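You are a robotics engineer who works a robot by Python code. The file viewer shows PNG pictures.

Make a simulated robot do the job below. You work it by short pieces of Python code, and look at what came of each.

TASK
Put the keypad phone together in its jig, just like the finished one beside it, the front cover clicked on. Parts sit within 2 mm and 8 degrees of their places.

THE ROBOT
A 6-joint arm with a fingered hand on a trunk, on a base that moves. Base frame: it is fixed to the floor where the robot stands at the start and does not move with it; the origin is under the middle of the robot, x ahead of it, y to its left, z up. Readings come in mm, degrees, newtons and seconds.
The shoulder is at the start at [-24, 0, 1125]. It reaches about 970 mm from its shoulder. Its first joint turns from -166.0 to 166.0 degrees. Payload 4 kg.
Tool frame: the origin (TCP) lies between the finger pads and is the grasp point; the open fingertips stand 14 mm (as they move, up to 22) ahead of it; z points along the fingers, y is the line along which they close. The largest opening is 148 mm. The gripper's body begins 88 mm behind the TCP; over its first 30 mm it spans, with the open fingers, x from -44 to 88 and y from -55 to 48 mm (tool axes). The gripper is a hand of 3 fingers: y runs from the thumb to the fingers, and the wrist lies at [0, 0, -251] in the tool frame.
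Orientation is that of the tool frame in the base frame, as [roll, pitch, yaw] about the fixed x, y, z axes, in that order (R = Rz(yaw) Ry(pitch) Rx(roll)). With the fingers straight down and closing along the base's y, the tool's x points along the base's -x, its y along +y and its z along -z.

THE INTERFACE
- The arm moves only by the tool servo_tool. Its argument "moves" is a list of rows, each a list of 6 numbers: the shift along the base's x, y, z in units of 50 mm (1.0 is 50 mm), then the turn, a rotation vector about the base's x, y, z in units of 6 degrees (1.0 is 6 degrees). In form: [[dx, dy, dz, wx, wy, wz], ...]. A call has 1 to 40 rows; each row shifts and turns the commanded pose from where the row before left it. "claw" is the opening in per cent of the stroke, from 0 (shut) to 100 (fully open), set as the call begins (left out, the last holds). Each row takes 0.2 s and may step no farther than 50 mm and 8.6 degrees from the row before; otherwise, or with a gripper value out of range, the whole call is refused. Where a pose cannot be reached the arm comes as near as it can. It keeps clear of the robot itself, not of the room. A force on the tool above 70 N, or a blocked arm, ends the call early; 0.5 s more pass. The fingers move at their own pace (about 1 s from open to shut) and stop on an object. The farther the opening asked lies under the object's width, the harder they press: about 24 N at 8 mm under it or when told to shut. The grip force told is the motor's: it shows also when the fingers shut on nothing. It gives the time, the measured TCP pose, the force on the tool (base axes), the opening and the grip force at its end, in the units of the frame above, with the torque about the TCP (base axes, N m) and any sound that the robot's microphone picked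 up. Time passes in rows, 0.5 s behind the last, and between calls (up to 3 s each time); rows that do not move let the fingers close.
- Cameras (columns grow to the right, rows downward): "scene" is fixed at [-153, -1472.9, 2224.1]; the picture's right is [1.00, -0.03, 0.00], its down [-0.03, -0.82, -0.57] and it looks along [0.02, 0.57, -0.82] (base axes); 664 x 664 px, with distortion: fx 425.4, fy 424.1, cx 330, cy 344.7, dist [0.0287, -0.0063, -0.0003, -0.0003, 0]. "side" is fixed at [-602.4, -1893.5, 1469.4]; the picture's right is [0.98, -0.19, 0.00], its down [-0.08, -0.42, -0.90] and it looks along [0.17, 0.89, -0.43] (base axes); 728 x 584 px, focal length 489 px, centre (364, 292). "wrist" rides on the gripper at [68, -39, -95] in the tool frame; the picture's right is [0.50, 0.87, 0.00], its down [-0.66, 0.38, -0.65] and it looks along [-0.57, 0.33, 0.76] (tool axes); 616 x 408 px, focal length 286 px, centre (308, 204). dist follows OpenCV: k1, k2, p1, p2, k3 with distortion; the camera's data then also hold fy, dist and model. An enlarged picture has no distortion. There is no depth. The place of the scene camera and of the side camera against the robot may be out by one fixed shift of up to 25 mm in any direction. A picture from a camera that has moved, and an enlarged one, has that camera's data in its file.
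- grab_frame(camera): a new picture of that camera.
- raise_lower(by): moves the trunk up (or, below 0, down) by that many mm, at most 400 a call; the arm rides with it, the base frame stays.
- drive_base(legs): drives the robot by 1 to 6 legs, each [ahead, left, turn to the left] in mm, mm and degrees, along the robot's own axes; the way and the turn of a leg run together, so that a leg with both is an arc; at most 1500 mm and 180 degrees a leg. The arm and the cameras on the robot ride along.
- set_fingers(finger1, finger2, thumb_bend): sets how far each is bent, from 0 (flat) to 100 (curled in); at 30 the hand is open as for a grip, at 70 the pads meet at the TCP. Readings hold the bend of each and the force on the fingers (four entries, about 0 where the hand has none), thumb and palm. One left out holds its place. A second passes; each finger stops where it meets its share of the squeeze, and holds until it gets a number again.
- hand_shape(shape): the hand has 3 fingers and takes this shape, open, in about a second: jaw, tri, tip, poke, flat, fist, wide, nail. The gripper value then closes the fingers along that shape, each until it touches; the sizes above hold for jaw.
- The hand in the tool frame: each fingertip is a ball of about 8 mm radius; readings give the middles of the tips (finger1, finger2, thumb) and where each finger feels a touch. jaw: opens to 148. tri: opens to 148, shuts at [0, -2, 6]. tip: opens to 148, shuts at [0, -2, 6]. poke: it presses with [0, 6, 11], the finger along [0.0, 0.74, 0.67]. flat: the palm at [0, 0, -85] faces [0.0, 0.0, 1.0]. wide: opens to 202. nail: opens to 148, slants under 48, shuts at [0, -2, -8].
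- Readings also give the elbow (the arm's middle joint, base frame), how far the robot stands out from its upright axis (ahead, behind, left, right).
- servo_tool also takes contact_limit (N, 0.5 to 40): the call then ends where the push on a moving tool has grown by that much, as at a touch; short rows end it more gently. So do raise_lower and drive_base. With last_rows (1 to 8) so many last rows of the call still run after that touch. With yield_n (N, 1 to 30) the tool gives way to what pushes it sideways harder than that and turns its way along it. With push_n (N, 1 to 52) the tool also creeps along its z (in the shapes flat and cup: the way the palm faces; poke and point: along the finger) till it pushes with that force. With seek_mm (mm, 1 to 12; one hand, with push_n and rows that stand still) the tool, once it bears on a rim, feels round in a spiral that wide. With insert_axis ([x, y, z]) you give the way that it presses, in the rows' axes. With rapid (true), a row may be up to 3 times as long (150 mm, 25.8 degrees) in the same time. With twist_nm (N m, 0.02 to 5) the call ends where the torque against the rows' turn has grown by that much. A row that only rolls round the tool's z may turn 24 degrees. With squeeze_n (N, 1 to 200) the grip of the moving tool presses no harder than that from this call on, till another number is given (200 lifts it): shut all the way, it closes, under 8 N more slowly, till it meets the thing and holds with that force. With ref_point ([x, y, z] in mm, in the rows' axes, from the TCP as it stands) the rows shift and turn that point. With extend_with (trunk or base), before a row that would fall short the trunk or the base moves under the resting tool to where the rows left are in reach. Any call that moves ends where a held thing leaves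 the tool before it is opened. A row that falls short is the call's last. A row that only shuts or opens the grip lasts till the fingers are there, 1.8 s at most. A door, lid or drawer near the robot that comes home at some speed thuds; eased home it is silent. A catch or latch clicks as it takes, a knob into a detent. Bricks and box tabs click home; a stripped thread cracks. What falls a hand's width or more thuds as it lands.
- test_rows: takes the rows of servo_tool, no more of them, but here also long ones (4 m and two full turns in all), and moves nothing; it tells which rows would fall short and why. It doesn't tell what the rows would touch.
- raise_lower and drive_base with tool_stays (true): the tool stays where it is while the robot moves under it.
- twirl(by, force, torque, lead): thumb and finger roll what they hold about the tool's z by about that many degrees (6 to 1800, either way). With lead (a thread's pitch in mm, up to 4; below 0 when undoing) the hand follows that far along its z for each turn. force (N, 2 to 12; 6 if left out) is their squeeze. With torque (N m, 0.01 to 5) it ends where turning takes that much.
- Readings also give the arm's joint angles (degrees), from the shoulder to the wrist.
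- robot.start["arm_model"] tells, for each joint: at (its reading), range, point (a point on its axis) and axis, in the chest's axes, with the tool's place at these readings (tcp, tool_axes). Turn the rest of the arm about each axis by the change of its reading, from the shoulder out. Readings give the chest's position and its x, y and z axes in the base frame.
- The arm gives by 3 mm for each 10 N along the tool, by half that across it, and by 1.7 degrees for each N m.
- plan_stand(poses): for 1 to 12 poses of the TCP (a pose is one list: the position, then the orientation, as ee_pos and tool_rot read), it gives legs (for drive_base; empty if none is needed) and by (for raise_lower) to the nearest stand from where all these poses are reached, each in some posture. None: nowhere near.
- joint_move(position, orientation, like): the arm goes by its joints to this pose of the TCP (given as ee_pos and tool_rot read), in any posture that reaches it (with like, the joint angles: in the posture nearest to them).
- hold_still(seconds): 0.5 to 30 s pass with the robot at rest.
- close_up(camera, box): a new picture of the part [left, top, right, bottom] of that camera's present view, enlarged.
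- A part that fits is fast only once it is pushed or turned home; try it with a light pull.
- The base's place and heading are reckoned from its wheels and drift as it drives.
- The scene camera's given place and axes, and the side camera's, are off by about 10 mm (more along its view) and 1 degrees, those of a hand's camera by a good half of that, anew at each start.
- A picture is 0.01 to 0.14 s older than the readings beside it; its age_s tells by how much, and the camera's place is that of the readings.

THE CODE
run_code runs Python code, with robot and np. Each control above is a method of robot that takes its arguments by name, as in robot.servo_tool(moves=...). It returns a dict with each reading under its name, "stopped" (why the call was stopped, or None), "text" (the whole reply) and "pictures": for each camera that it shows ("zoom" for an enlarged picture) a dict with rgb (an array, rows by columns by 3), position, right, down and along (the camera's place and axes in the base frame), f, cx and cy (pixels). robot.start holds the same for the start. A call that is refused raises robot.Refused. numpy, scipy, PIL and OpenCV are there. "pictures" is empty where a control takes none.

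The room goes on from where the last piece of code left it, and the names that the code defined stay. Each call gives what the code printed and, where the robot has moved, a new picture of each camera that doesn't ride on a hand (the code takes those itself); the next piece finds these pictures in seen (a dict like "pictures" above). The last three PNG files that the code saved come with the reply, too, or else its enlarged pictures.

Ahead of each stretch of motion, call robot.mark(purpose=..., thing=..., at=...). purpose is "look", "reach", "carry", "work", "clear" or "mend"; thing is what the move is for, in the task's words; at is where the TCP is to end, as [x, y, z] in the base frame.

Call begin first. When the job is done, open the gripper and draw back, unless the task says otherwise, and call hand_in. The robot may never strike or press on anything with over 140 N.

Request:
begin()

```text
The code runs in /workdir/runs/start0.
t: 0.0
ee_pos: [303.4, -286.9, 1172.2]
tool_rot: [-179.9, 0.1, 180.0]
contact_force: [-0.1, -0.6, -0.3]
moment: [0.0, -0.02, 0.02]
finger_gap: 147.7
gripper_force: 0.0
shape: jaw
bend: [30.0, 30.0, 30.0]
finger forces: [0.0, 0.0, 0.0, 0.0, 0.0, 0.1]
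fingertips: [[70.4, 40.7, 6.1], [-71.0, 40.7, 6.0], [0.1, -82.2, 6.7]]
joint angles: [45.2, 3.2, 0.0, 98.6, 5.6, 72.9, -136.6]
elbow: [65.6, -44.0, 1485.7]
trunk travel left (down, up): [-275.0, 42.0]
robot x, y, heading: [-0.1, 0.3, 0.3]
stands out: [386.0, 278.0, 357.0, 378.0]
chest position: [-55.1, -0.4, 1129.3]
chest axes: [[0.9912, 0.0, -0.1322], [0.0, 1.0, 0.0], [0.1322, 0.0, 0.9912]]
at 0 s; pictures: scene, side
```

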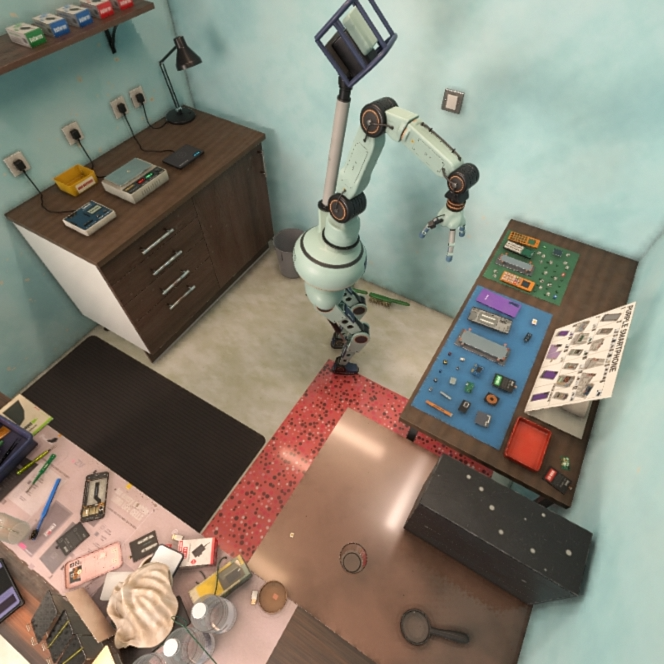

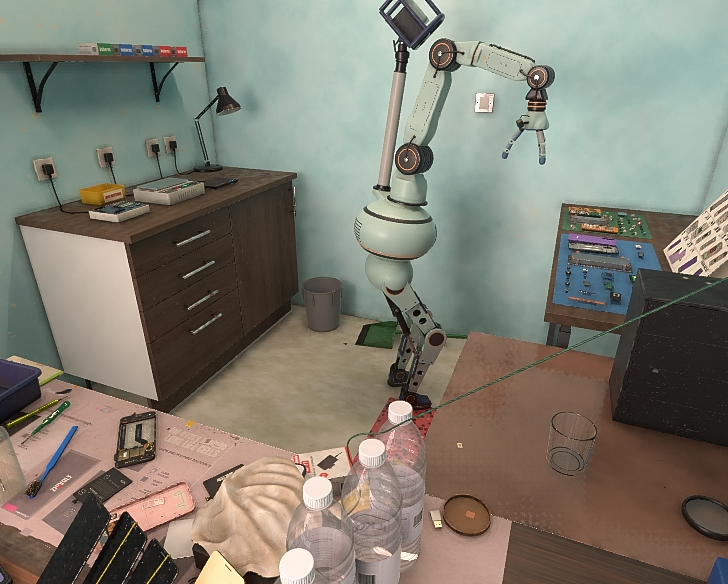

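```python
print(robot.start.keys())
print(robot.start['text'])
print(robot.start['arm_model'])
r=robot.close_up(camera='scene', box=[400,210,650,510])
r=robot.close_up(camera='scene', box=[440,280,550,390])
r=robot.close_up(camera='scene', box=[415,340,525,450])
print(r['text'])
```

```text
dict_keys(['stopped', 'text', 't', 'ee_pos', 'tool_rot', 'contact_force', 'moment', 'finger_gap', 'gripper_force', 'shape', 'bend', 'finger forces', 'fingertips', 'joint angles', 'elbow', 'trunk travel left (down, up)', 'robot x, y, heading', 'stands out', 'chest position', 'chest axes', 'pictures', 'arm_model'])
t: 0.0
ee_pos: [303.4, -286.9, 1172.2]
tool_rot: [-179.9, 0.1, 180.0]
contact_force: [-0.1, -0.6, -0.3]
moment: [0.0, -0.02, 0.02]
finger_gap: 147.7
gripper_force: 0.0
shape: jaw
bend: [30.0, 30.0, 30.0]
finger forces: [0.0, 0.0, 0.0, 0.0, 0.0, 0.1]
fingertips: [[70.4, 40.7, 6.1], [-71.0, 40.7, 6.0], [0.1, -82.2, 6.7]]
joint angles: [45.2, 3.2, 0.0, 98.6, 5.6, 72.9, -136.6]
elbow: [65.6, -44.0, 1485.7]
trunk travel left (down, up): [-275.0, 42.0]
robot x, y, heading: [-0.1, 0.3, 0.3]
stands out: [386.0, 278.0, 357.0, 378.0]
chest position: [-55.1, -0.4, 1129.3]
chest axes: [[0.9912, 0.0, -0.1322], [0.0, 1.0, 0.0], [0.1322, 0.0, 0.9912]]
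{'at': [45.18, 3.19, 0.0, 98.65, 5.64, 72.86, -136.59], 'range': [[-164.0, 164.0], [-84.0, 118.0], [0.0, 0.0], [2.0, 147.0], [-164.0, 164.0], [-115.0, 115.0], [-172.0, 172.0]], 'point': [[30.0, 0.0, -167.5], [30.0, 0.0, 0.0], [34.4, -4.4, 112.1], [71.4, -41.7, 371.7], [153.2, -124.0, 386.2], [315.4, -287.2, 338.0], [324.6, -287.2, 268.6]], 'axis': [[0.0, 0.0, -1.0], [0.7094, 0.7049, 0.0], [0.0, 0.0, 0.0], [0.7094, 0.7049, 0.0], [0.6899, -0.6943, -0.2052], [0.7201, 0.6871, 0.0962], [0.1323, 0.0, -0.9912]], 'slides': [False, False, False, False, False, False, False], 'tcp': [348.5, -287.2, 89.5], 'tool_axes': [[-0.9912, 0.0, -0.1323], [0.0, 1.0, 0.0], [0.1323, 0.0, -0.9912]]}
6.03 times; it has an f, cx and cy of its own
at 0 s; pictures: 002_zoom.png, 003_zoom.png, 004_zoom.png
```

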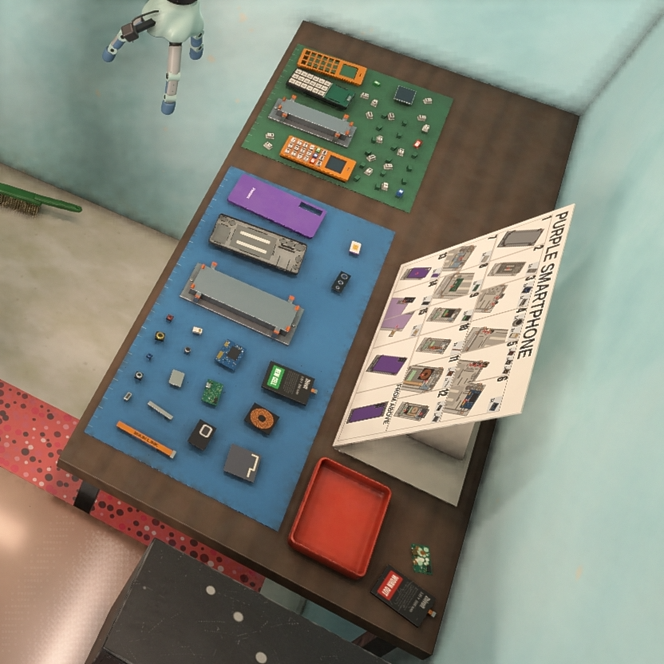

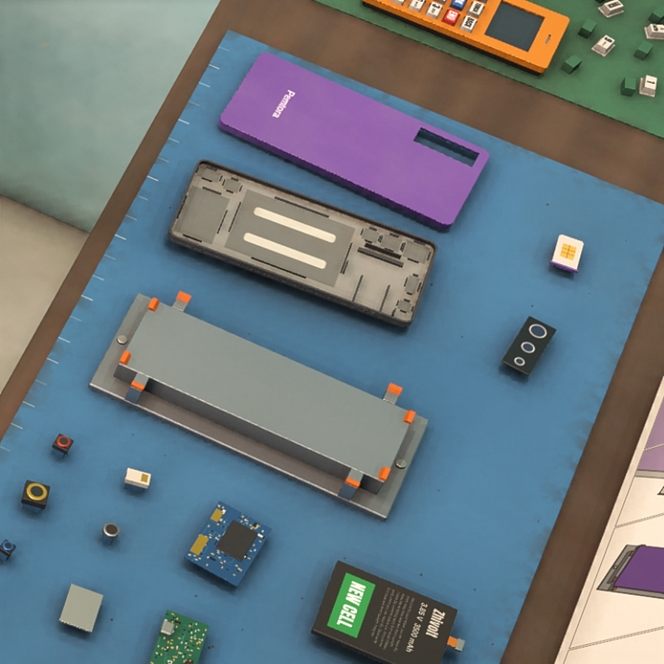

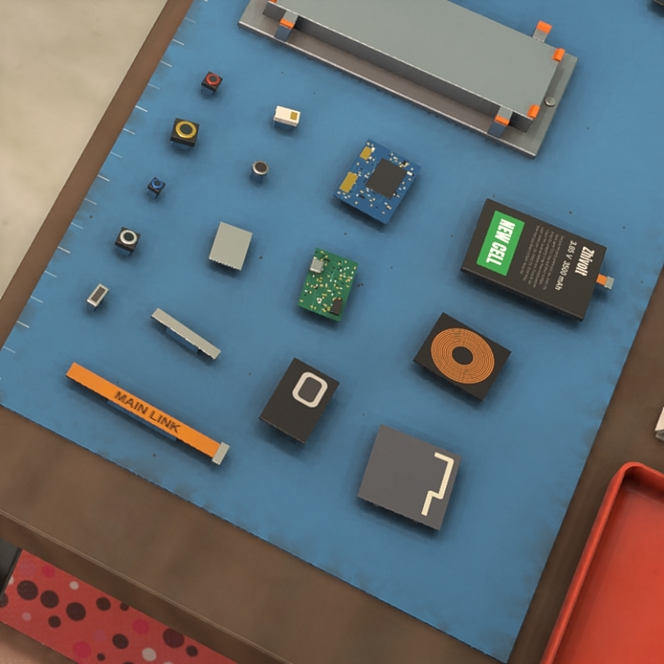

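```python
r1=robot.close_up(camera='scene', box=[478,215,588,325])
r2=robot.close_up(camera='side', box=[550,185,670,265])
r3=robot.close_up(camera='scene', box=[488,225,548,295])
for r in (r1,r2,r3):
    p=r['pictures']['zoom']; print({k:v for k,v in p.items() if k!='rgb'}, p['rgb'].shape)
```

```text
{'position': array([ -153. , -1472.9,  2224.1]), 'right': array([ 0.9995, -0.033 ,  0.    ]), 'down': array([-0.0271, -0.819 , -0.5732]), 'along': array([ 0.0189,  0.5729, -0.8194]), 'f': 2573.2, 'cx': -886.5, 'cy': 781.9, 'age_s': 0.019} (664, 664, 3)
{'position': array([ -602.4, -1893.5,  1469.4]), 'right': array([ 0.9822, -0.1877,  0.    ]), 'down': array([-0.0805, -0.4214, -0.9033]), 'along': array([ 0.1695,  0.8872, -0.429 ]), 'f': 2967.2, 'cx': -1128.4, 'cy': 698.5, 'age_s': 0.035} (584, 728, 3)
{'position': array([ -153. , -1472.9,  2224.1]), 'right': array([ 0.9995, -0.033 ,  0.    ]), 'down': array([-0.0271, -0.819 , -0.5732]), 'along': array([ 0.0189,  0.5729, -0.8194]), 'f': 4044.9, 'cx': -1444.4, 'cy': 1134.5, 'age_s': 0.019} (664, 664, 3)
at 0 s; pictures: 005_zoom.png, 006_zoom.png, 007_zoom.png
```

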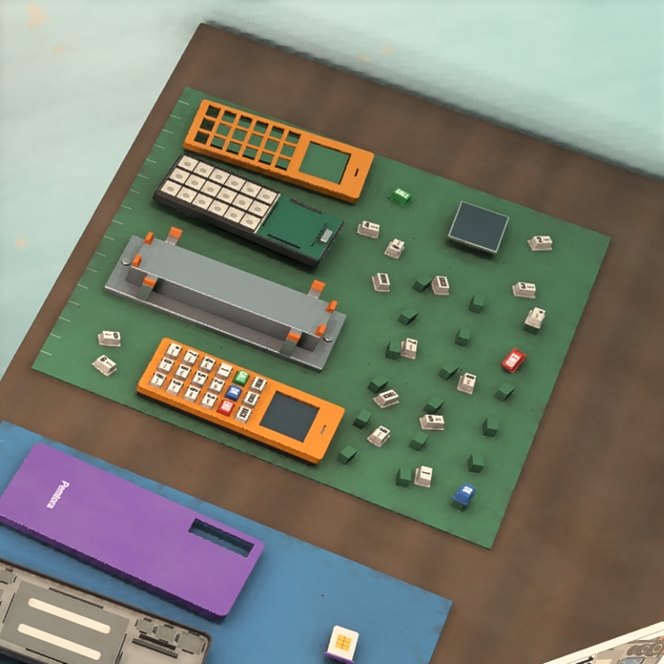

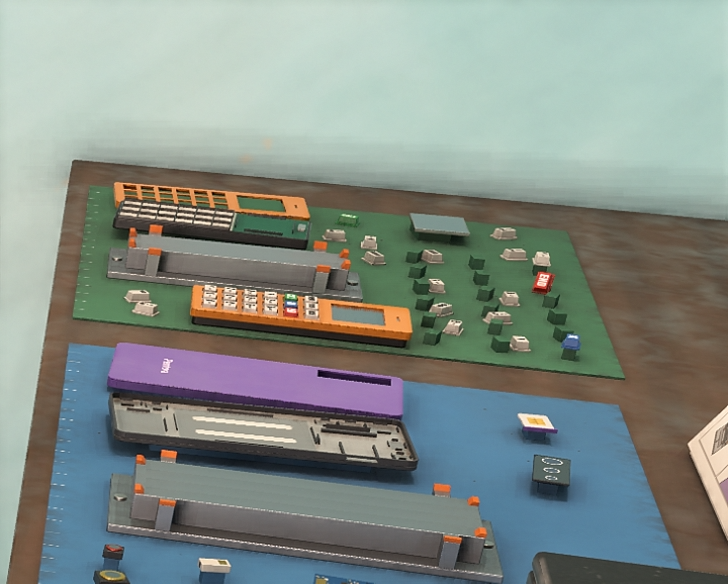

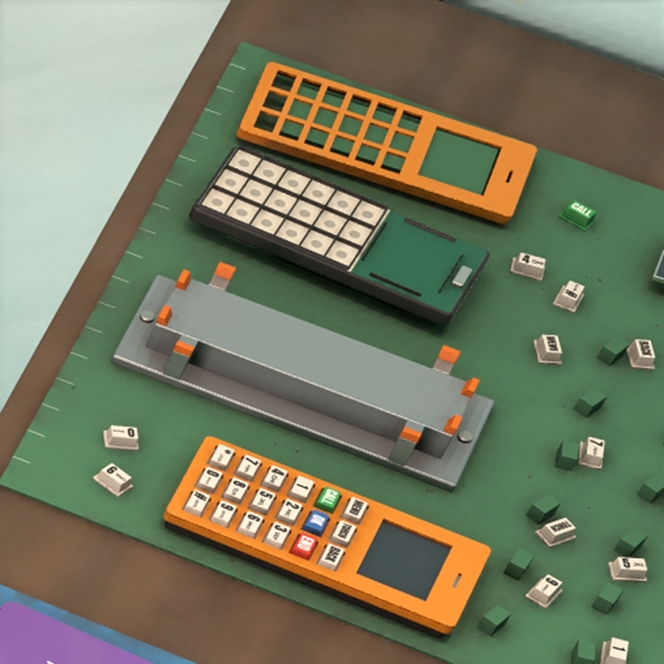

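```python
from PIL import Image
import cv2
Z={}
Z['s1']=robot.close_up(camera='scene', box=[530,240,584,294])['pictures']['zoom']
Z['s2']=robot.close_up(camera='scene', box=[526,262,576,312])['pictures']['zoom']
Z['s3']=robot.close_up(camera='scene', box=[490,258,540,308])['pictures']['zoom']
```

```text
at 0 s; pictures: 008_zoom.png, 009_zoom.png, 010_zoom.png
```

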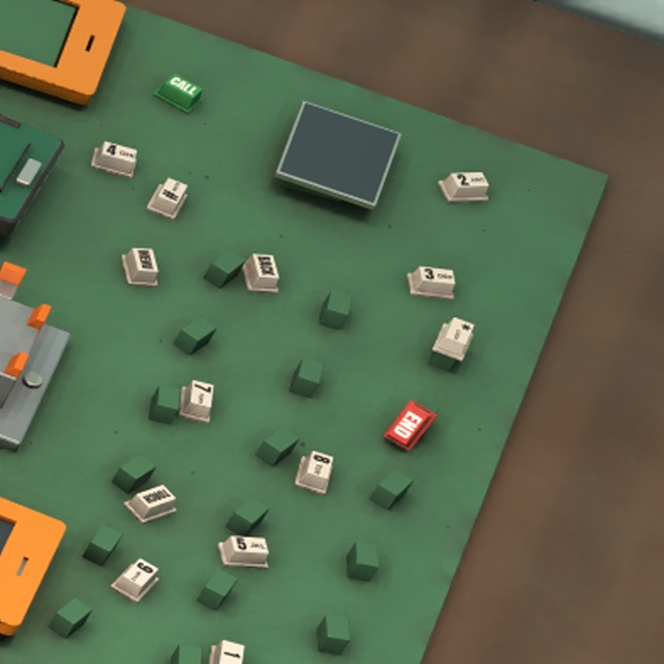

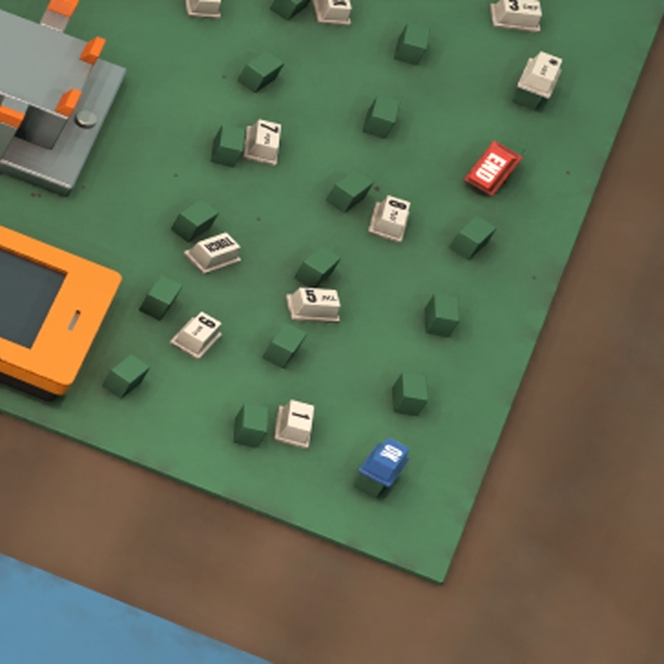

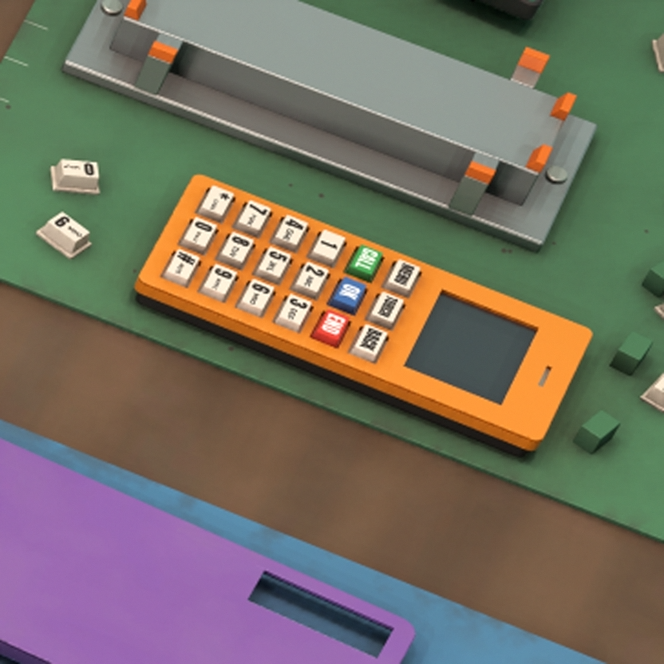

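```python
Z['d1']=robot.close_up(camera='side', box=[560,205,615,249])['pictures']['zoom']
Z['d2']=robot.close_up(camera='side', box=[603,205,658,249])['pictures']['zoom']
Z['d3']=robot.close_up(camera='side', box=[520,170,728,350])['pictures']['zoom']
```

```text
at 0 s; pictures: 011_zoom.png, 012_zoom.png, 013_zoom.png
```

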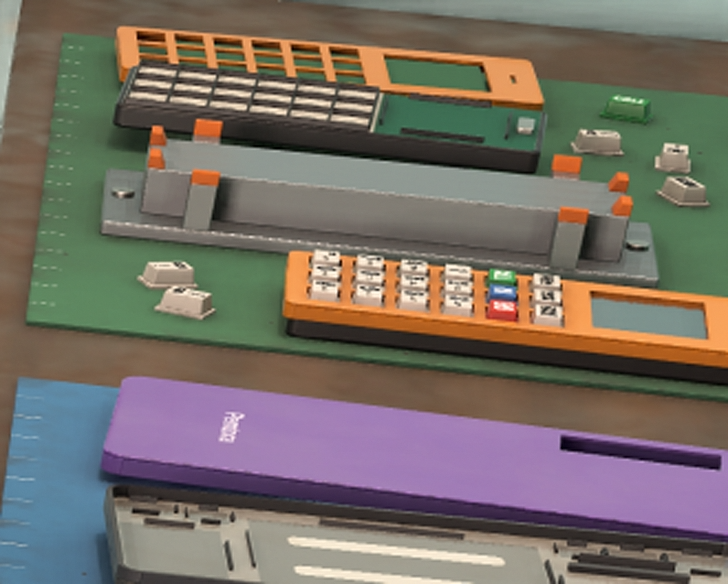

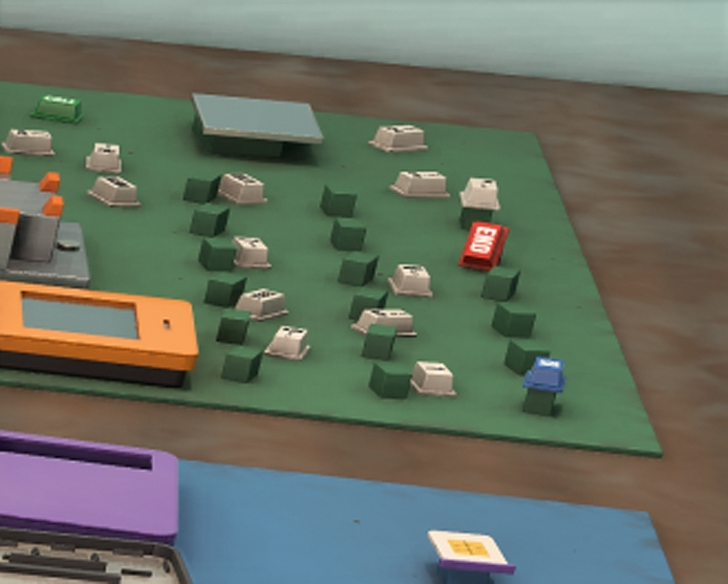

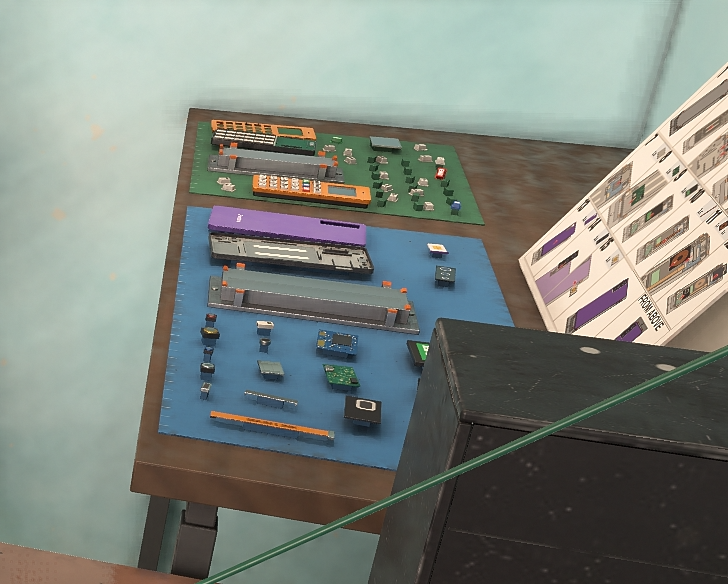

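```python
from scipy.spatial.transform import Rotation as Rot
from scipy.optimize import least_squares
np.set_printoptions(precision=2,suppress=True,linewidth=160)
Z['s0']=r1['pictures']['zoom']; Z['d0']=r2['pictures']['zoom']; Z['s4']=r3['pictures']['zoom']
def ray(p,u,v):
    d=p['along']+p['right']*(u-p['cx'])/p['f']+p['down']*(v-p['cy'])/p['f']
    return np.array(p['position'],float), d/np.linalg.norm(d)
def onz(p,u,v,z):
    o,d=ray(p,u,v); return o+d*(z-o[2])/d[2]
def proj(p,X):
    d=np.atleast_2d(X)-p['position']
    zc=d@p['along']
    return np.stack([p['cx']+p['f']*(d@p['right'])/zc,p['cy']+p['f']*(d@p['down'])/zc],-1)
def tri(obs):
    A=np.zeros((3,3));b=np.zeros(3)
    rs=[ray(*o) for o in obs]
    for o,d in rs:
        M=np.eye(3)-np.outer(d,d);A+=M;b+=M@o
    X=np.linalg.solve(A,b)
    return X,[round(float(np.linalg.norm(np.cross(X-o,d))),1) for o,d in rs]
pairs={'mat_nl':((33,368),(73,319)),'mat_fl':((186,88),(89,186)),'mat_fr':((611,238),(569,229)),'mat_nr':((491,547),(624,377)),
'table_fl':((203,23),(73,160)),'OK':((465,492),(571,338)),'CALL':((402,194),(349,216)),'disp':((478,227),(439,223)),'jigL':((126,262),(116,258)),'jigR':((330,337),(353,280)),
'0':((109,336),(138,293))}
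for k,(a,b) in pairs.items():
    print(k,tri([(Z['s0'],*a),(Z['d0'],*b)]))
w=robot.grab_frame(camera='wrist')
print(w['text']); p=w['pictures']['wrist']; print({k:v for k,v in p.items() if k!='rgb'})
Image.fromarray(p['rgb']).resize((1232,816),Image.LANCZOS).save('w0.png')
```

```text
mat_nl (array([ 570.55, -145.11,  834.15]), [4.9, 4.9])
mat_fl (array([770.95, 165.11, 831.28]), [5.2, 5.2])
mat_fr (array([1048.38,  -24.02,  836.06]), [5.6, 5.6])
mat_nr (array([ 848.47, -329.78,  837.58]), [6.1, 6.1])
table_fl (array([809.6 , 250.55, 827.36]), [5.7, 5.7])
OK (array([ 837.1 , -290.46,  851.57]), [6.2, 6.2])
CALL (array([900.08,  26.4 , 839.59]), [5.6, 5.6])
disp (array([943.04, -17.05, 844.31]), [5.8, 5.8])
jigL (array([664.08, -43.52, 841.34]), [5.2, 5.2])
jigR (array([ 793.56, -129.22,  843.69]), [5.9, 5.9])
0 (array([ 631.33, -122.24,  842.  ]), [4.4, 4.4])
taken
{'position': array([ 238.2, -325.1, 1267.9]), 'right': array([-0.5 ,  0.87,  0.  ]), 'down': array([0.66, 0.38, 0.65]), 'along': array([ 0.57,  0.33, -0.76]), 'f': 286.2, 'cx': 308.0, 'cy': 204.0, 'age_s': 0.021}
at 0 s; pictures: w0.png
```

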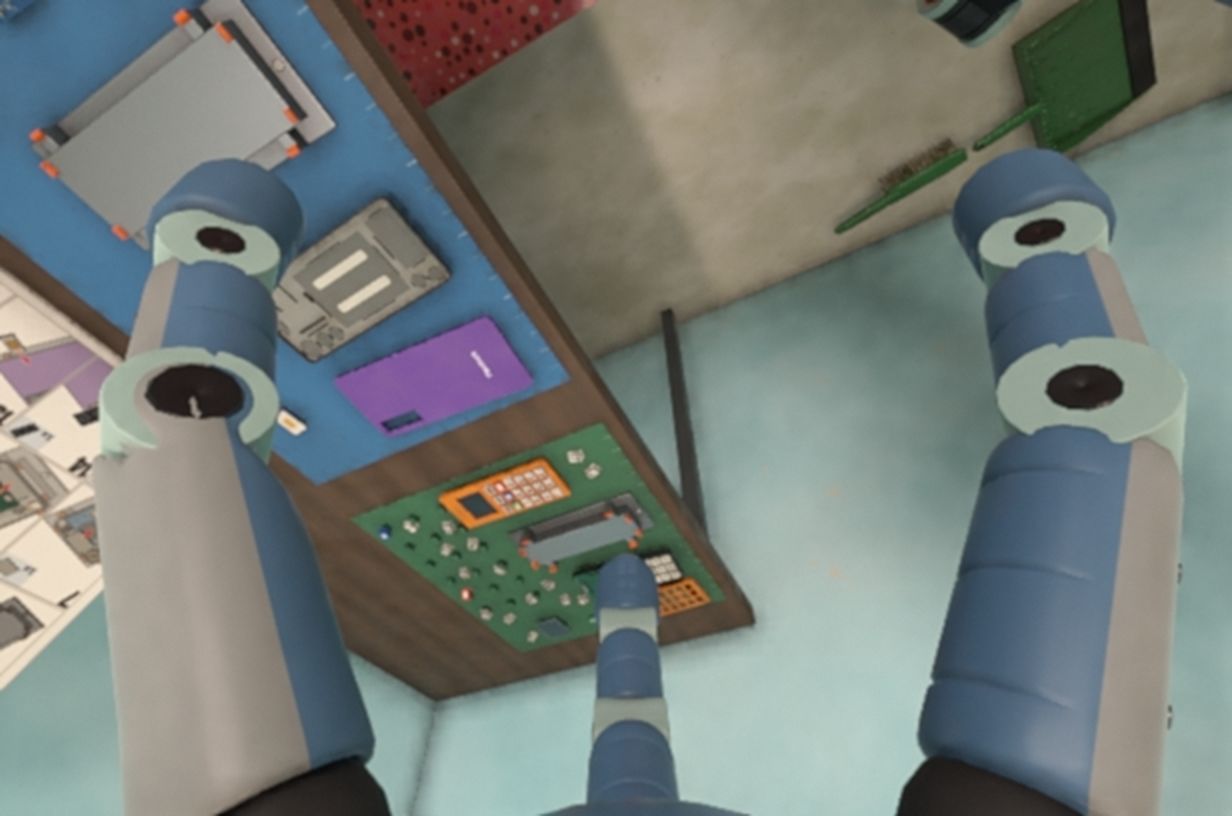

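```python
Z['f1']=robot.close_up(camera='scene', box=[260,180,520,440])['pictures']['zoom']
Z['f2']=robot.close_up(camera='side', box=[300,0,728,440])['pictures']['zoom']
Z['f3']=robot.close_up(camera='scene', box=[280,0,500,280])['pictures']['zoom']
poses=[[631,-122,840,180,0,180],[837,-290,845,180,0,150],[1000,-40,840,180,0,150],[830,90,840,180,0,150],[730,-85,960,180,0,150],[950,-150,950,180,0,150]]
r=robot.plan_stand(poses=poses); print(r['text'])
```

```text
legs: [[375.0, -75.0, 0.0]]
by: 0.0
at 0 s; pictures: scene, side, 015_zoom.png, 016_zoom.png, 017_zoom.png
```

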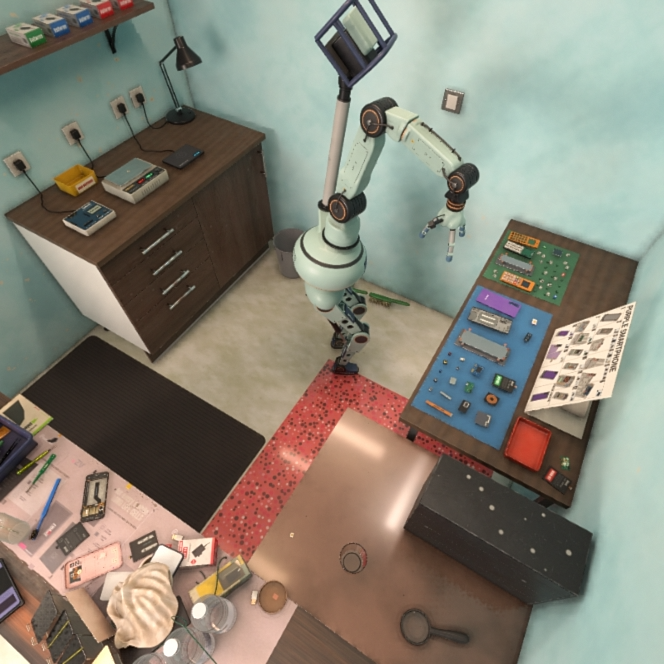

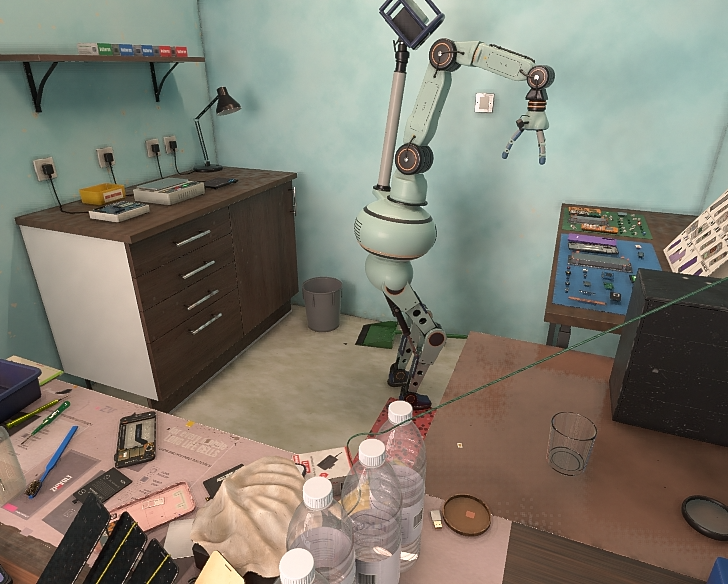

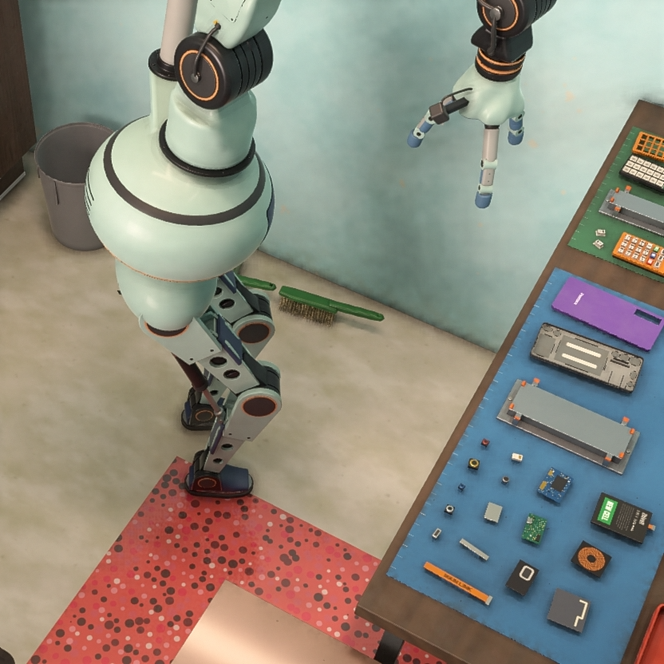

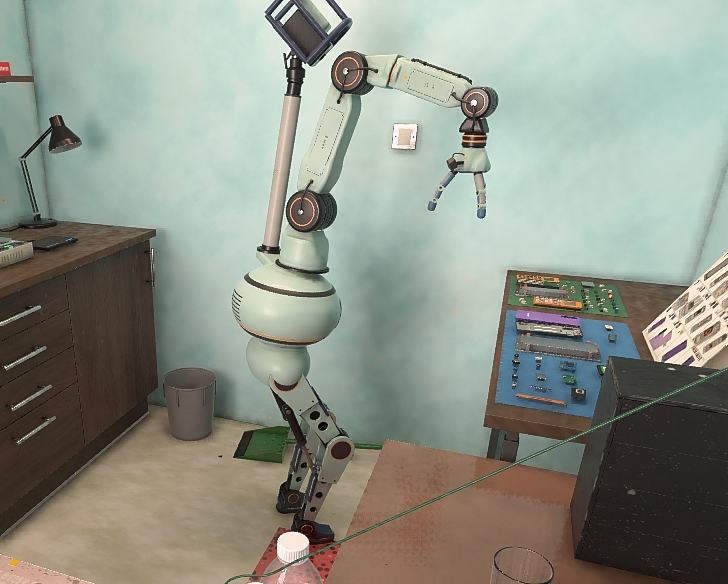

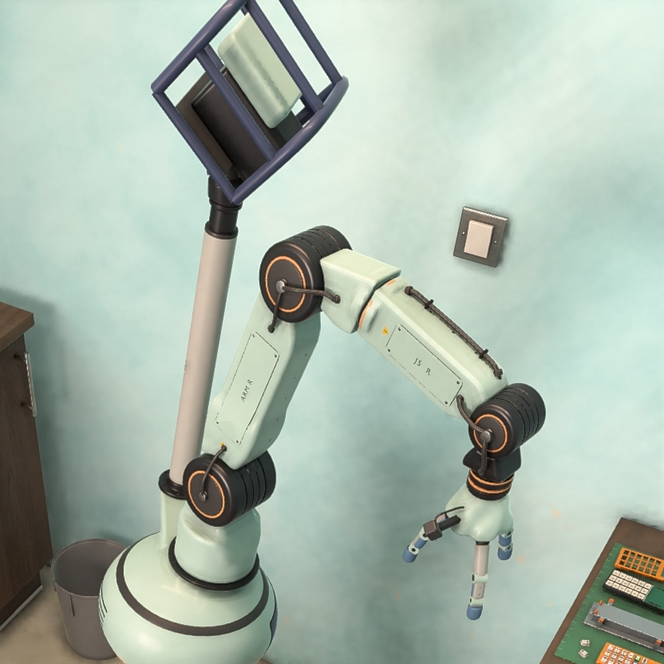

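```python
TH=np.radians(-33.0)
Nn=np.array([np.cos(TH),np.sin(TH),0]);Ll=np.array([-np.sin(TH),np.cos(TH),0]);Zz=np.array([0,0,1.])
def NL(X): X=np.asarray(X,float); return np.stack([X@Nn,X@Ll,X[...,2]],-1)
def XY(n,l,z): return n*Nn+l*Ll+z*Zz
for nm,(u,v) in {'brush tip':(382,318),'brush back':(282,291),'wall/floor a':(490,350),'wall/floor b':(262,252),'toe R':(254,484),'toe L':(235,412)}.items():
    X=onz(Z['f1'],u,v,10);print(nm,X,NL(X))
for nm,(u,v) in {'edge1':(641,99),'edge2':(357,603)}.items():
    X=onz(Z['f1'],u,v,830);print(nm,X,NL(X))
print('torso front',tri([(Z['f1'],273,200),(Z['f2'],342,312)]))
print('torso back',tri([(Z['f1'],86,190),(Z['f2'],233,305)]))
print('knee',tri([(Z['f1'],281,400),(Z['f2'],354,450)]))
print('switch',tri([(Z['f3'],478,238),(Z['f2'],405,136)]))
print('shoulder',tri([(Z['f3'],205,492),(Z['f2'],305,212)]))
print('cage',tri([(Z['f3'],347,83),(Z['f2'],352,22)]))
am=robot.start['arm_model']
Q0=np.array(am['at']);PT=np.array(am['point']);AX=np.array(am['axis']);RNG=np.array(am['range'])
def fk_chest(q):
    R=np.eye(3);t=np.zeros(3);pts=[]
    for i in range(7):
        pts.append(R@PT[i]+t)
        if i==2: continue
        Ri=Rot.from_rotvec(AX[i]/np.linalg.norm(AX[i])*np.radians(q[i]-Q0[i])).as_matrix()
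        t=t+R@(PT[i]-Ri@PT[i]);R=R@Ri
    return R@np.array(am['tcp'])+t, R@np.array(am['tool_axes']).T, pts
CH_P=np.array(robot.start['chest position']);CH_R=np.array(robot.start['chest axes']).T
p,R,pts=fk_chest(Q0);print(CH_R@p+CH_P,Rot.from_matrix(CH_R@R).as_euler('xyz',degrees=True),[CH_R@x+CH_P for x in pts])
s=Z['s0']
for nm,(u,v,z) in {'body1':(183,157,856),'body2':(343,222,856),'body3':(318,258,856),'body4':(153,192,856),'cov1':(203,99,856),'cov2':(376,152,856),'cov3':(355,196,856),'cov4':(184,140,856),'fin1':(165,337,852),'fin2':(346,408,852),'fin3':(321,458,852),'fin4':(137,383,852),'jig1':(149,236,860),'jig2':(333,306,860),'jig3':(322,329,860),'jig4':(137,259,860)}.items():
    X=onz(s,u,v,z);print(nm,X,NL(X))
```

```text
brush tip [446.85 388.31  10.  ] [163.27 569.04  10.  ]
brush back [189.3  492.45  10.  ] [-109.45  516.1    10.  ]
wall/floor a [712.6 270.7  10. ] [450.2  615.14  10.  ]
wall/floor b [146.17 638.59  10.  ] [-225.22  615.18   10.  ]
toe R [  69.18 -117.07   10.  ] [121.78 -60.5   10.  ]
toe L [36.96 94.95 10.  ] [-20.72  99.76  10.  ]
edge1 [814.03 244.02 830.  ] [549.8 648.  830. ]
edge2 [ 116.93 -818.89  830.  ] [ 544.07 -623.1   830.  ]
torso front (array([ 77.55,  22.43, 789.54]), [7.3, 7.3])
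torso back (array([-275.19,   18.75,  833.53]), [0.4, 0.4])
knee (array([ 109.55, -114.46,  344.33]), [1.3, 1.3])
switch (array([ 449.93,  488.58, 1281.67]), [1.6, 1.6])
shoulder (array([ -72.85,  -31.97, 1121.88]), [4.6, 4.6])
cage (array([ 130.75,  230.68, 1623.82]), [1.1, 1.1])
[ 302.17 -287.6  1171.94] [180.     0.01 180.  ] [array([-47.51,  -0.4 , 959.31]), array([ -25.36,   -0.4 , 1125.33]), array([  -6.18,   -4.8 , 1235.87]), array([  64.81,  -42.1 , 1488.29]), array([ 147.81, -124.4 , 1491.85]), array([ 302.21, -287.6 , 1422.63]), array([ 302.15, -287.6 , 1352.62])]
body1 [733.8   51.84 856.  ] [587.18 443.13 856.  ]
body2 [836.36 -24.72 856.  ] [714.9  434.78 856.  ]
body3 [805.43 -62.94 856.  ] [709.77 385.89 856.  ]
body4 [699.85  13.17 856.  ] [579.76 392.21 856.  ]
cov1 [768.15 118.68 856.  ] [579.58 517.9  856.  ]
cov2 [886.39  52.56 856.  ] [714.76 526.84 856.  ]
cov3 [854.48   3.58 856.  ] [714.68 468.39 856.  ]
cov4 [739.91  71.29 856.  ] [581.71 462.78 856.  ]
fin1 [ 669.95 -137.52  852.  ] [636.77 249.55 852.  ]
fin2 [ 781.93 -212.66  852.  ] [771.6  247.51 852.  ]
fin3 [ 749.19 -260.08  852.  ] [769.98 189.92 852.  ]
fin4 [ 637.07 -183.08  852.  ] [634.01 193.44 852.  ]
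jig1 [681.47 -39.26 860.  ] [592.91 338.23 860.  ]
jig2 [ 798.48 -117.71  860.  ] [733.77 336.16 860.  ]
jig3 [ 783.12 -141.    860.  ] [733.58 308.26 860.  ]
jig4 [665.87 -63.62 860.  ] [593.09 309.3  860.  ]
at 0 s; pictures: none, as the robot has not moved
```

```python
robot.mark(purpose='reach',thing='keypad phone parts on the green mat',at=[668,-287,1172])
r=robot.drive_base(legs=[[365,0,0]])
print(r['text'])
LAST=r
w=robot.grab_frame(camera='wrist');p=w['pictures']['wrist']
print(w.keys())
W={}
W['a']=p
print({k:np.round(v,5).tolist() for k,v in p.items() if k!='rgb'})
Image.fromarray(p['rgb']).resize((1232,816),Image.LANCZOS).save('w0.png')
```

```text
t: 2.7
ee_pos: [669.9, -290.3, 1171.7]
tool_rot: [180.0, 0.0, 179.8]
contact_force: [0.0, -0.4, -0.1]
moment: [-0.01, 0.01, 0.01]
finger_gap: 147.7
gripper_force: 0.1
shape: jaw
bend: [30.0, 30.0, 30.0]
finger forces: [0.0, 0.1, 0.1, 0.0, 0.0, 0.0]
fingertips: [[70.4, 40.7, 6.1], [-71.0, 40.7, 6.0], [0.1, -82.2, 6.7]]
joint angles: [45.2, 3.2, 0.0, 98.6, 5.6, 72.9, -136.6]
elbow: [433.7, -44.7, 1487.7]
trunk travel left (down, up): [-275.0, 42.0]
robot x, y, heading: [370.9, -3.5, 0.0]
stands out: [386.0, 278.0, 357.0, 378.0]
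chest position: [312.8, -2.1, 1129.5]
chest axes: [[0.9912, -0.0038, -0.1327], [0.0038, 1.0, 0.0], [0.1327, -0.0005, 0.9912]]
dict_keys(['stopped', 'text', 'taken', 'pictures'])
{'position': [603.5, -327.9, 1267.2], 'right': [-0.496, 0.8683, -0.0], 'down': [0.6565, 0.3751, 0.6544], 'along': [0.5682, 0.3245, -0.7561], 'f': 286.2, 'cx': 308.0, 'cy': 204.0, 'age_s': 0.026}
at 3 s; pictures: scene, side, w0.png
```

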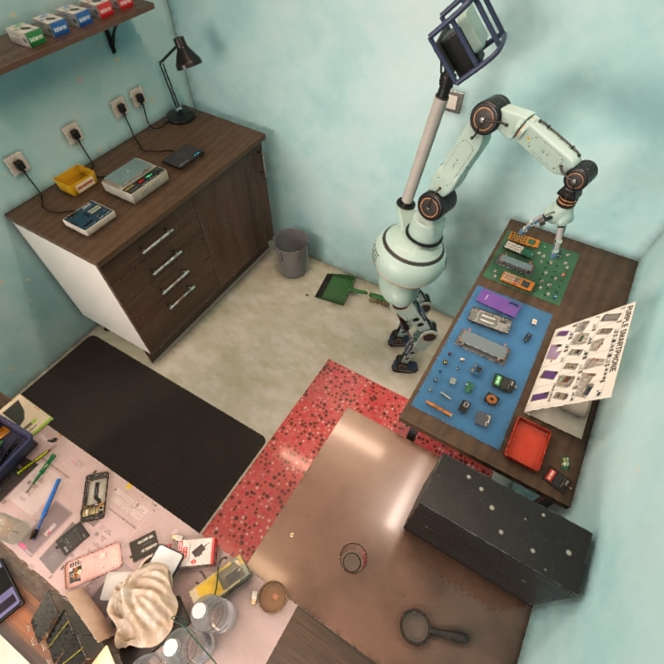

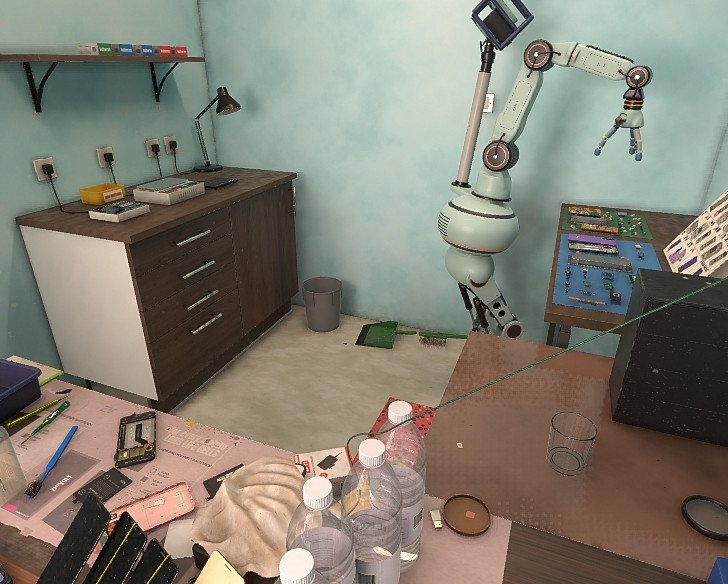

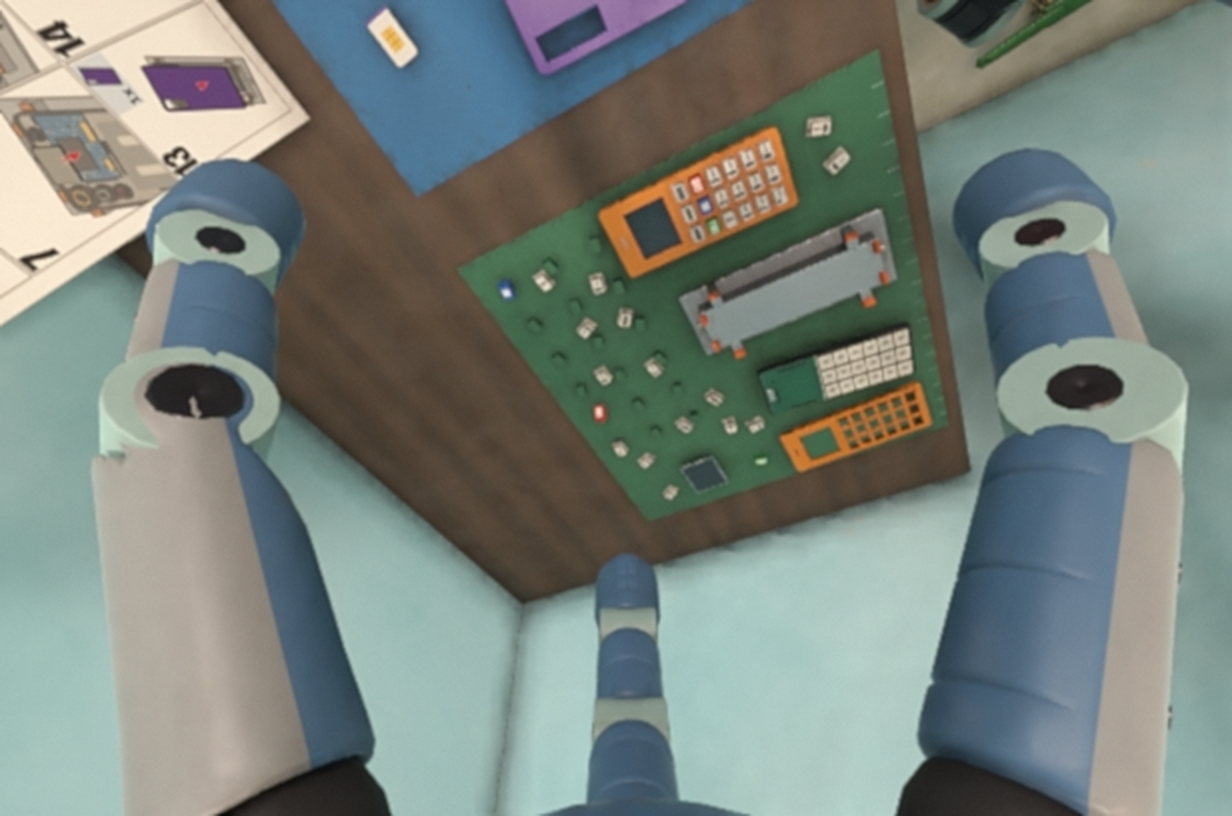

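```python
def pose_of(r):
    return np.array(r['ee_pos'],float), Rot.from_euler('xyz',r['tool_rot'],degrees=True).as_matrix()
def zoom(name,box,cam='wrist'):
    p=robot.close_up(camera=cam,box=[float(b) for b in box])['pictures']['zoom']
    p=dict(p); p['pose']=pose_of(LAST); p['cam']=cam; p['tips']=np.array(LAST['fingertips']); W[name]=p
    return p
def save(name,fn=None,scale=2):
    im=Image.fromarray(W[name]['rgb']); im=im.resize((int(im.width*scale),int(im.height*scale)),Image.LANCZOS); im.save((fn or name)+'.png')
zoom('a1',[335,25,470,115]);zoom('a2',[335,100,480,196]);zoom('a3',[350,155,490,248]);zoom('a4',[225,115,355,201]);zoom('a5',[270,175,400,261])
zoom('a6',[290,55,420,141])
for n in ['a1','a2','a3']: save(n)
print({k:np.round(v,5).tolist() for k,v in W['a1'].items() if k not in('rgb','pose','cam')}, W['a1']['rgb'].shape)
```

```text
{'position': [603.5, -327.9, 1267.2], 'right': [-0.496, 0.8683, -0.0], 'down': [0.6565, 0.3751, 0.6544], 'along': [0.5682, 0.3245, -0.7561], 'f': 1297.4, 'cx': -120.4, 'cy': 811.5, 'age_s': 0.026, 'tips': [[70.4, 40.7, 6.1], [-71.0, 40.7, 6.0], [0.1, -82.2, 6.7]]} (408, 616, 3)
at 3 s; pictures: a1.png, a2.png, a3.png
```

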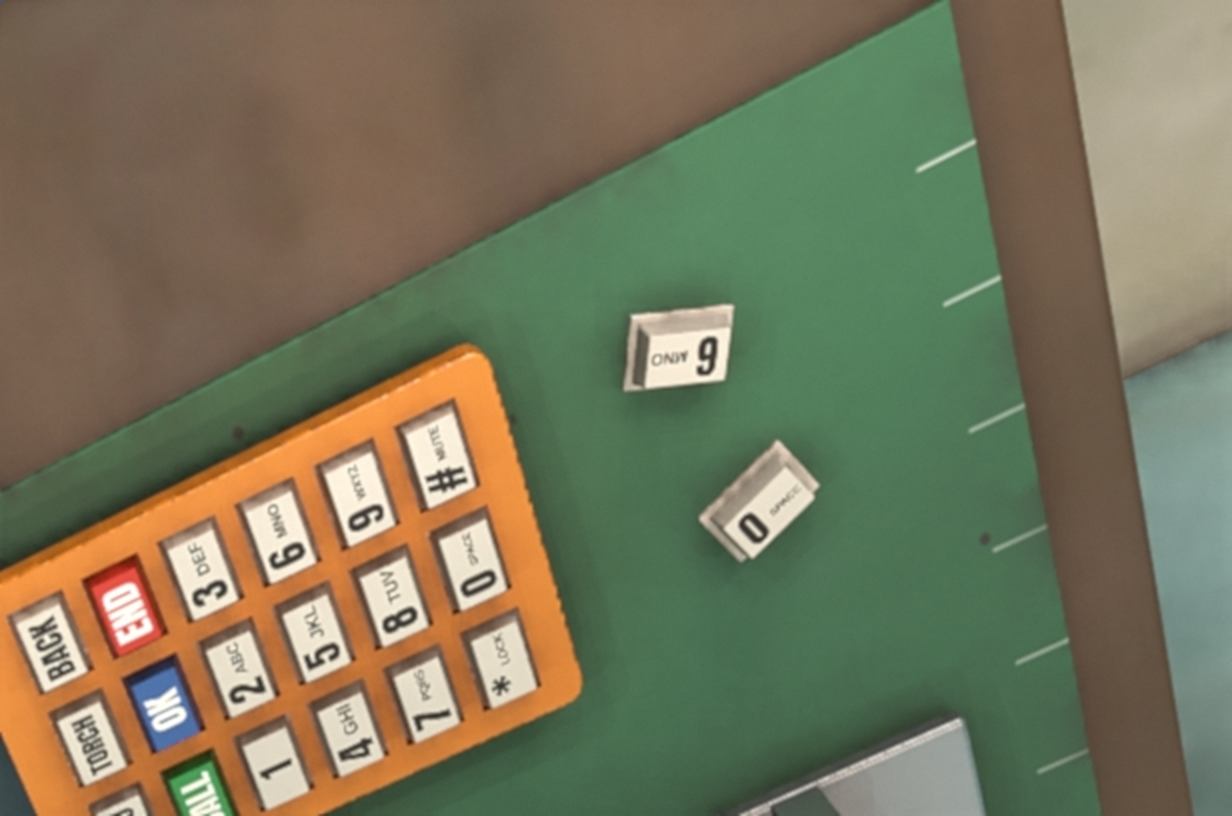

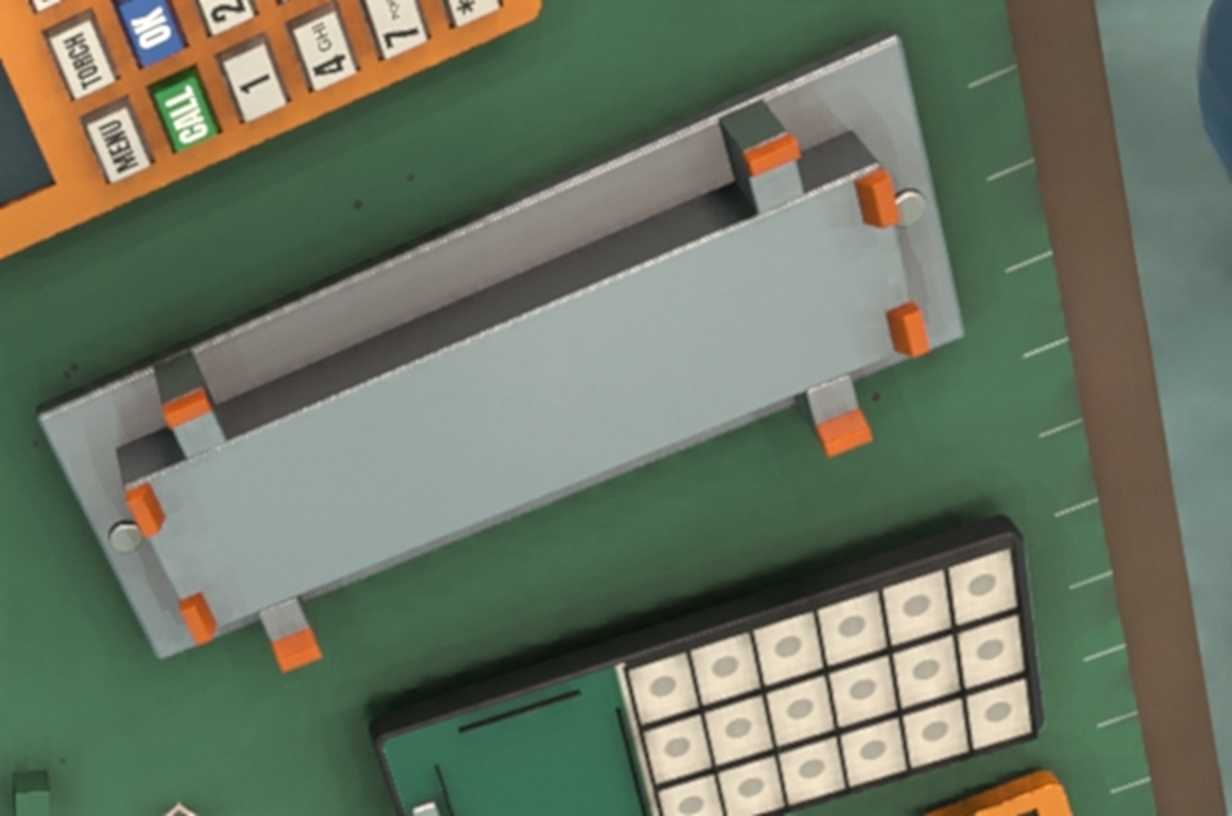

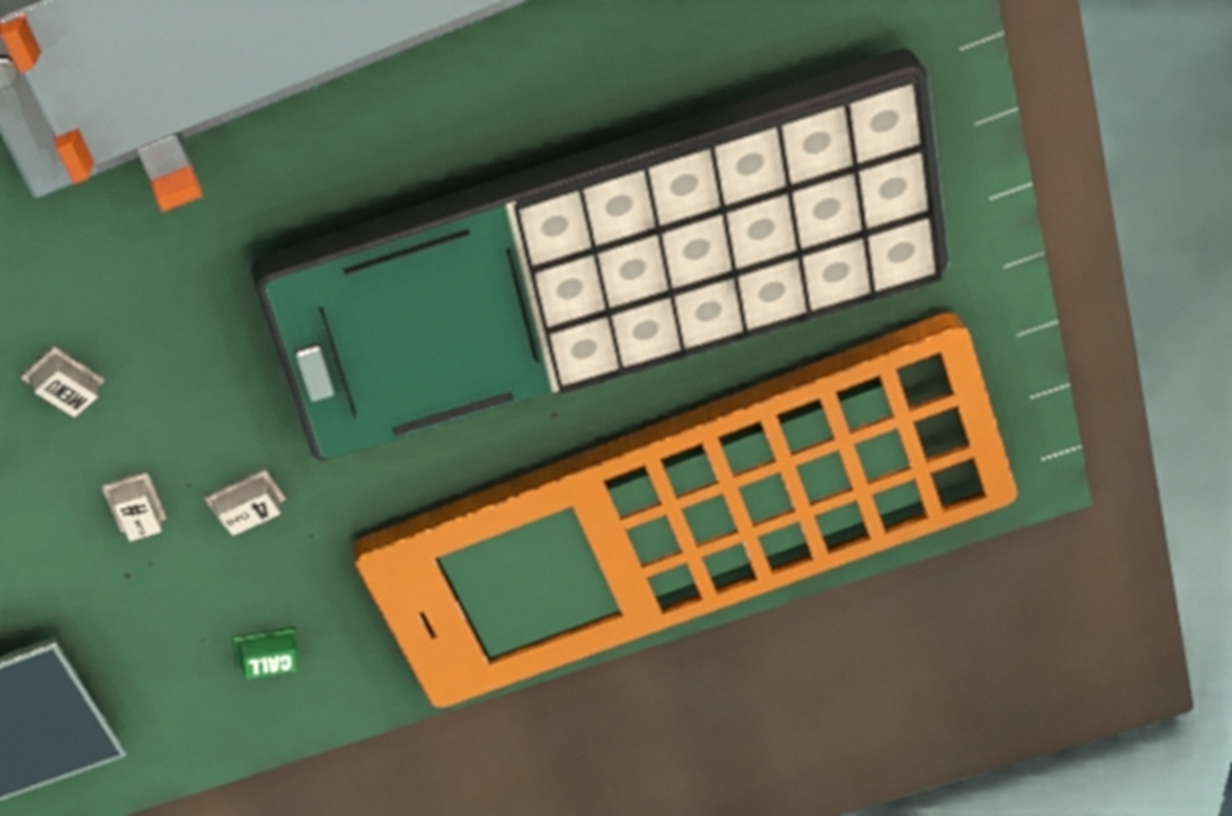

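```python
for n in ['a4','a5','a6']: save(n)
```

```text
at 3 s; pictures: a4.png, a5.png, a6.png
```

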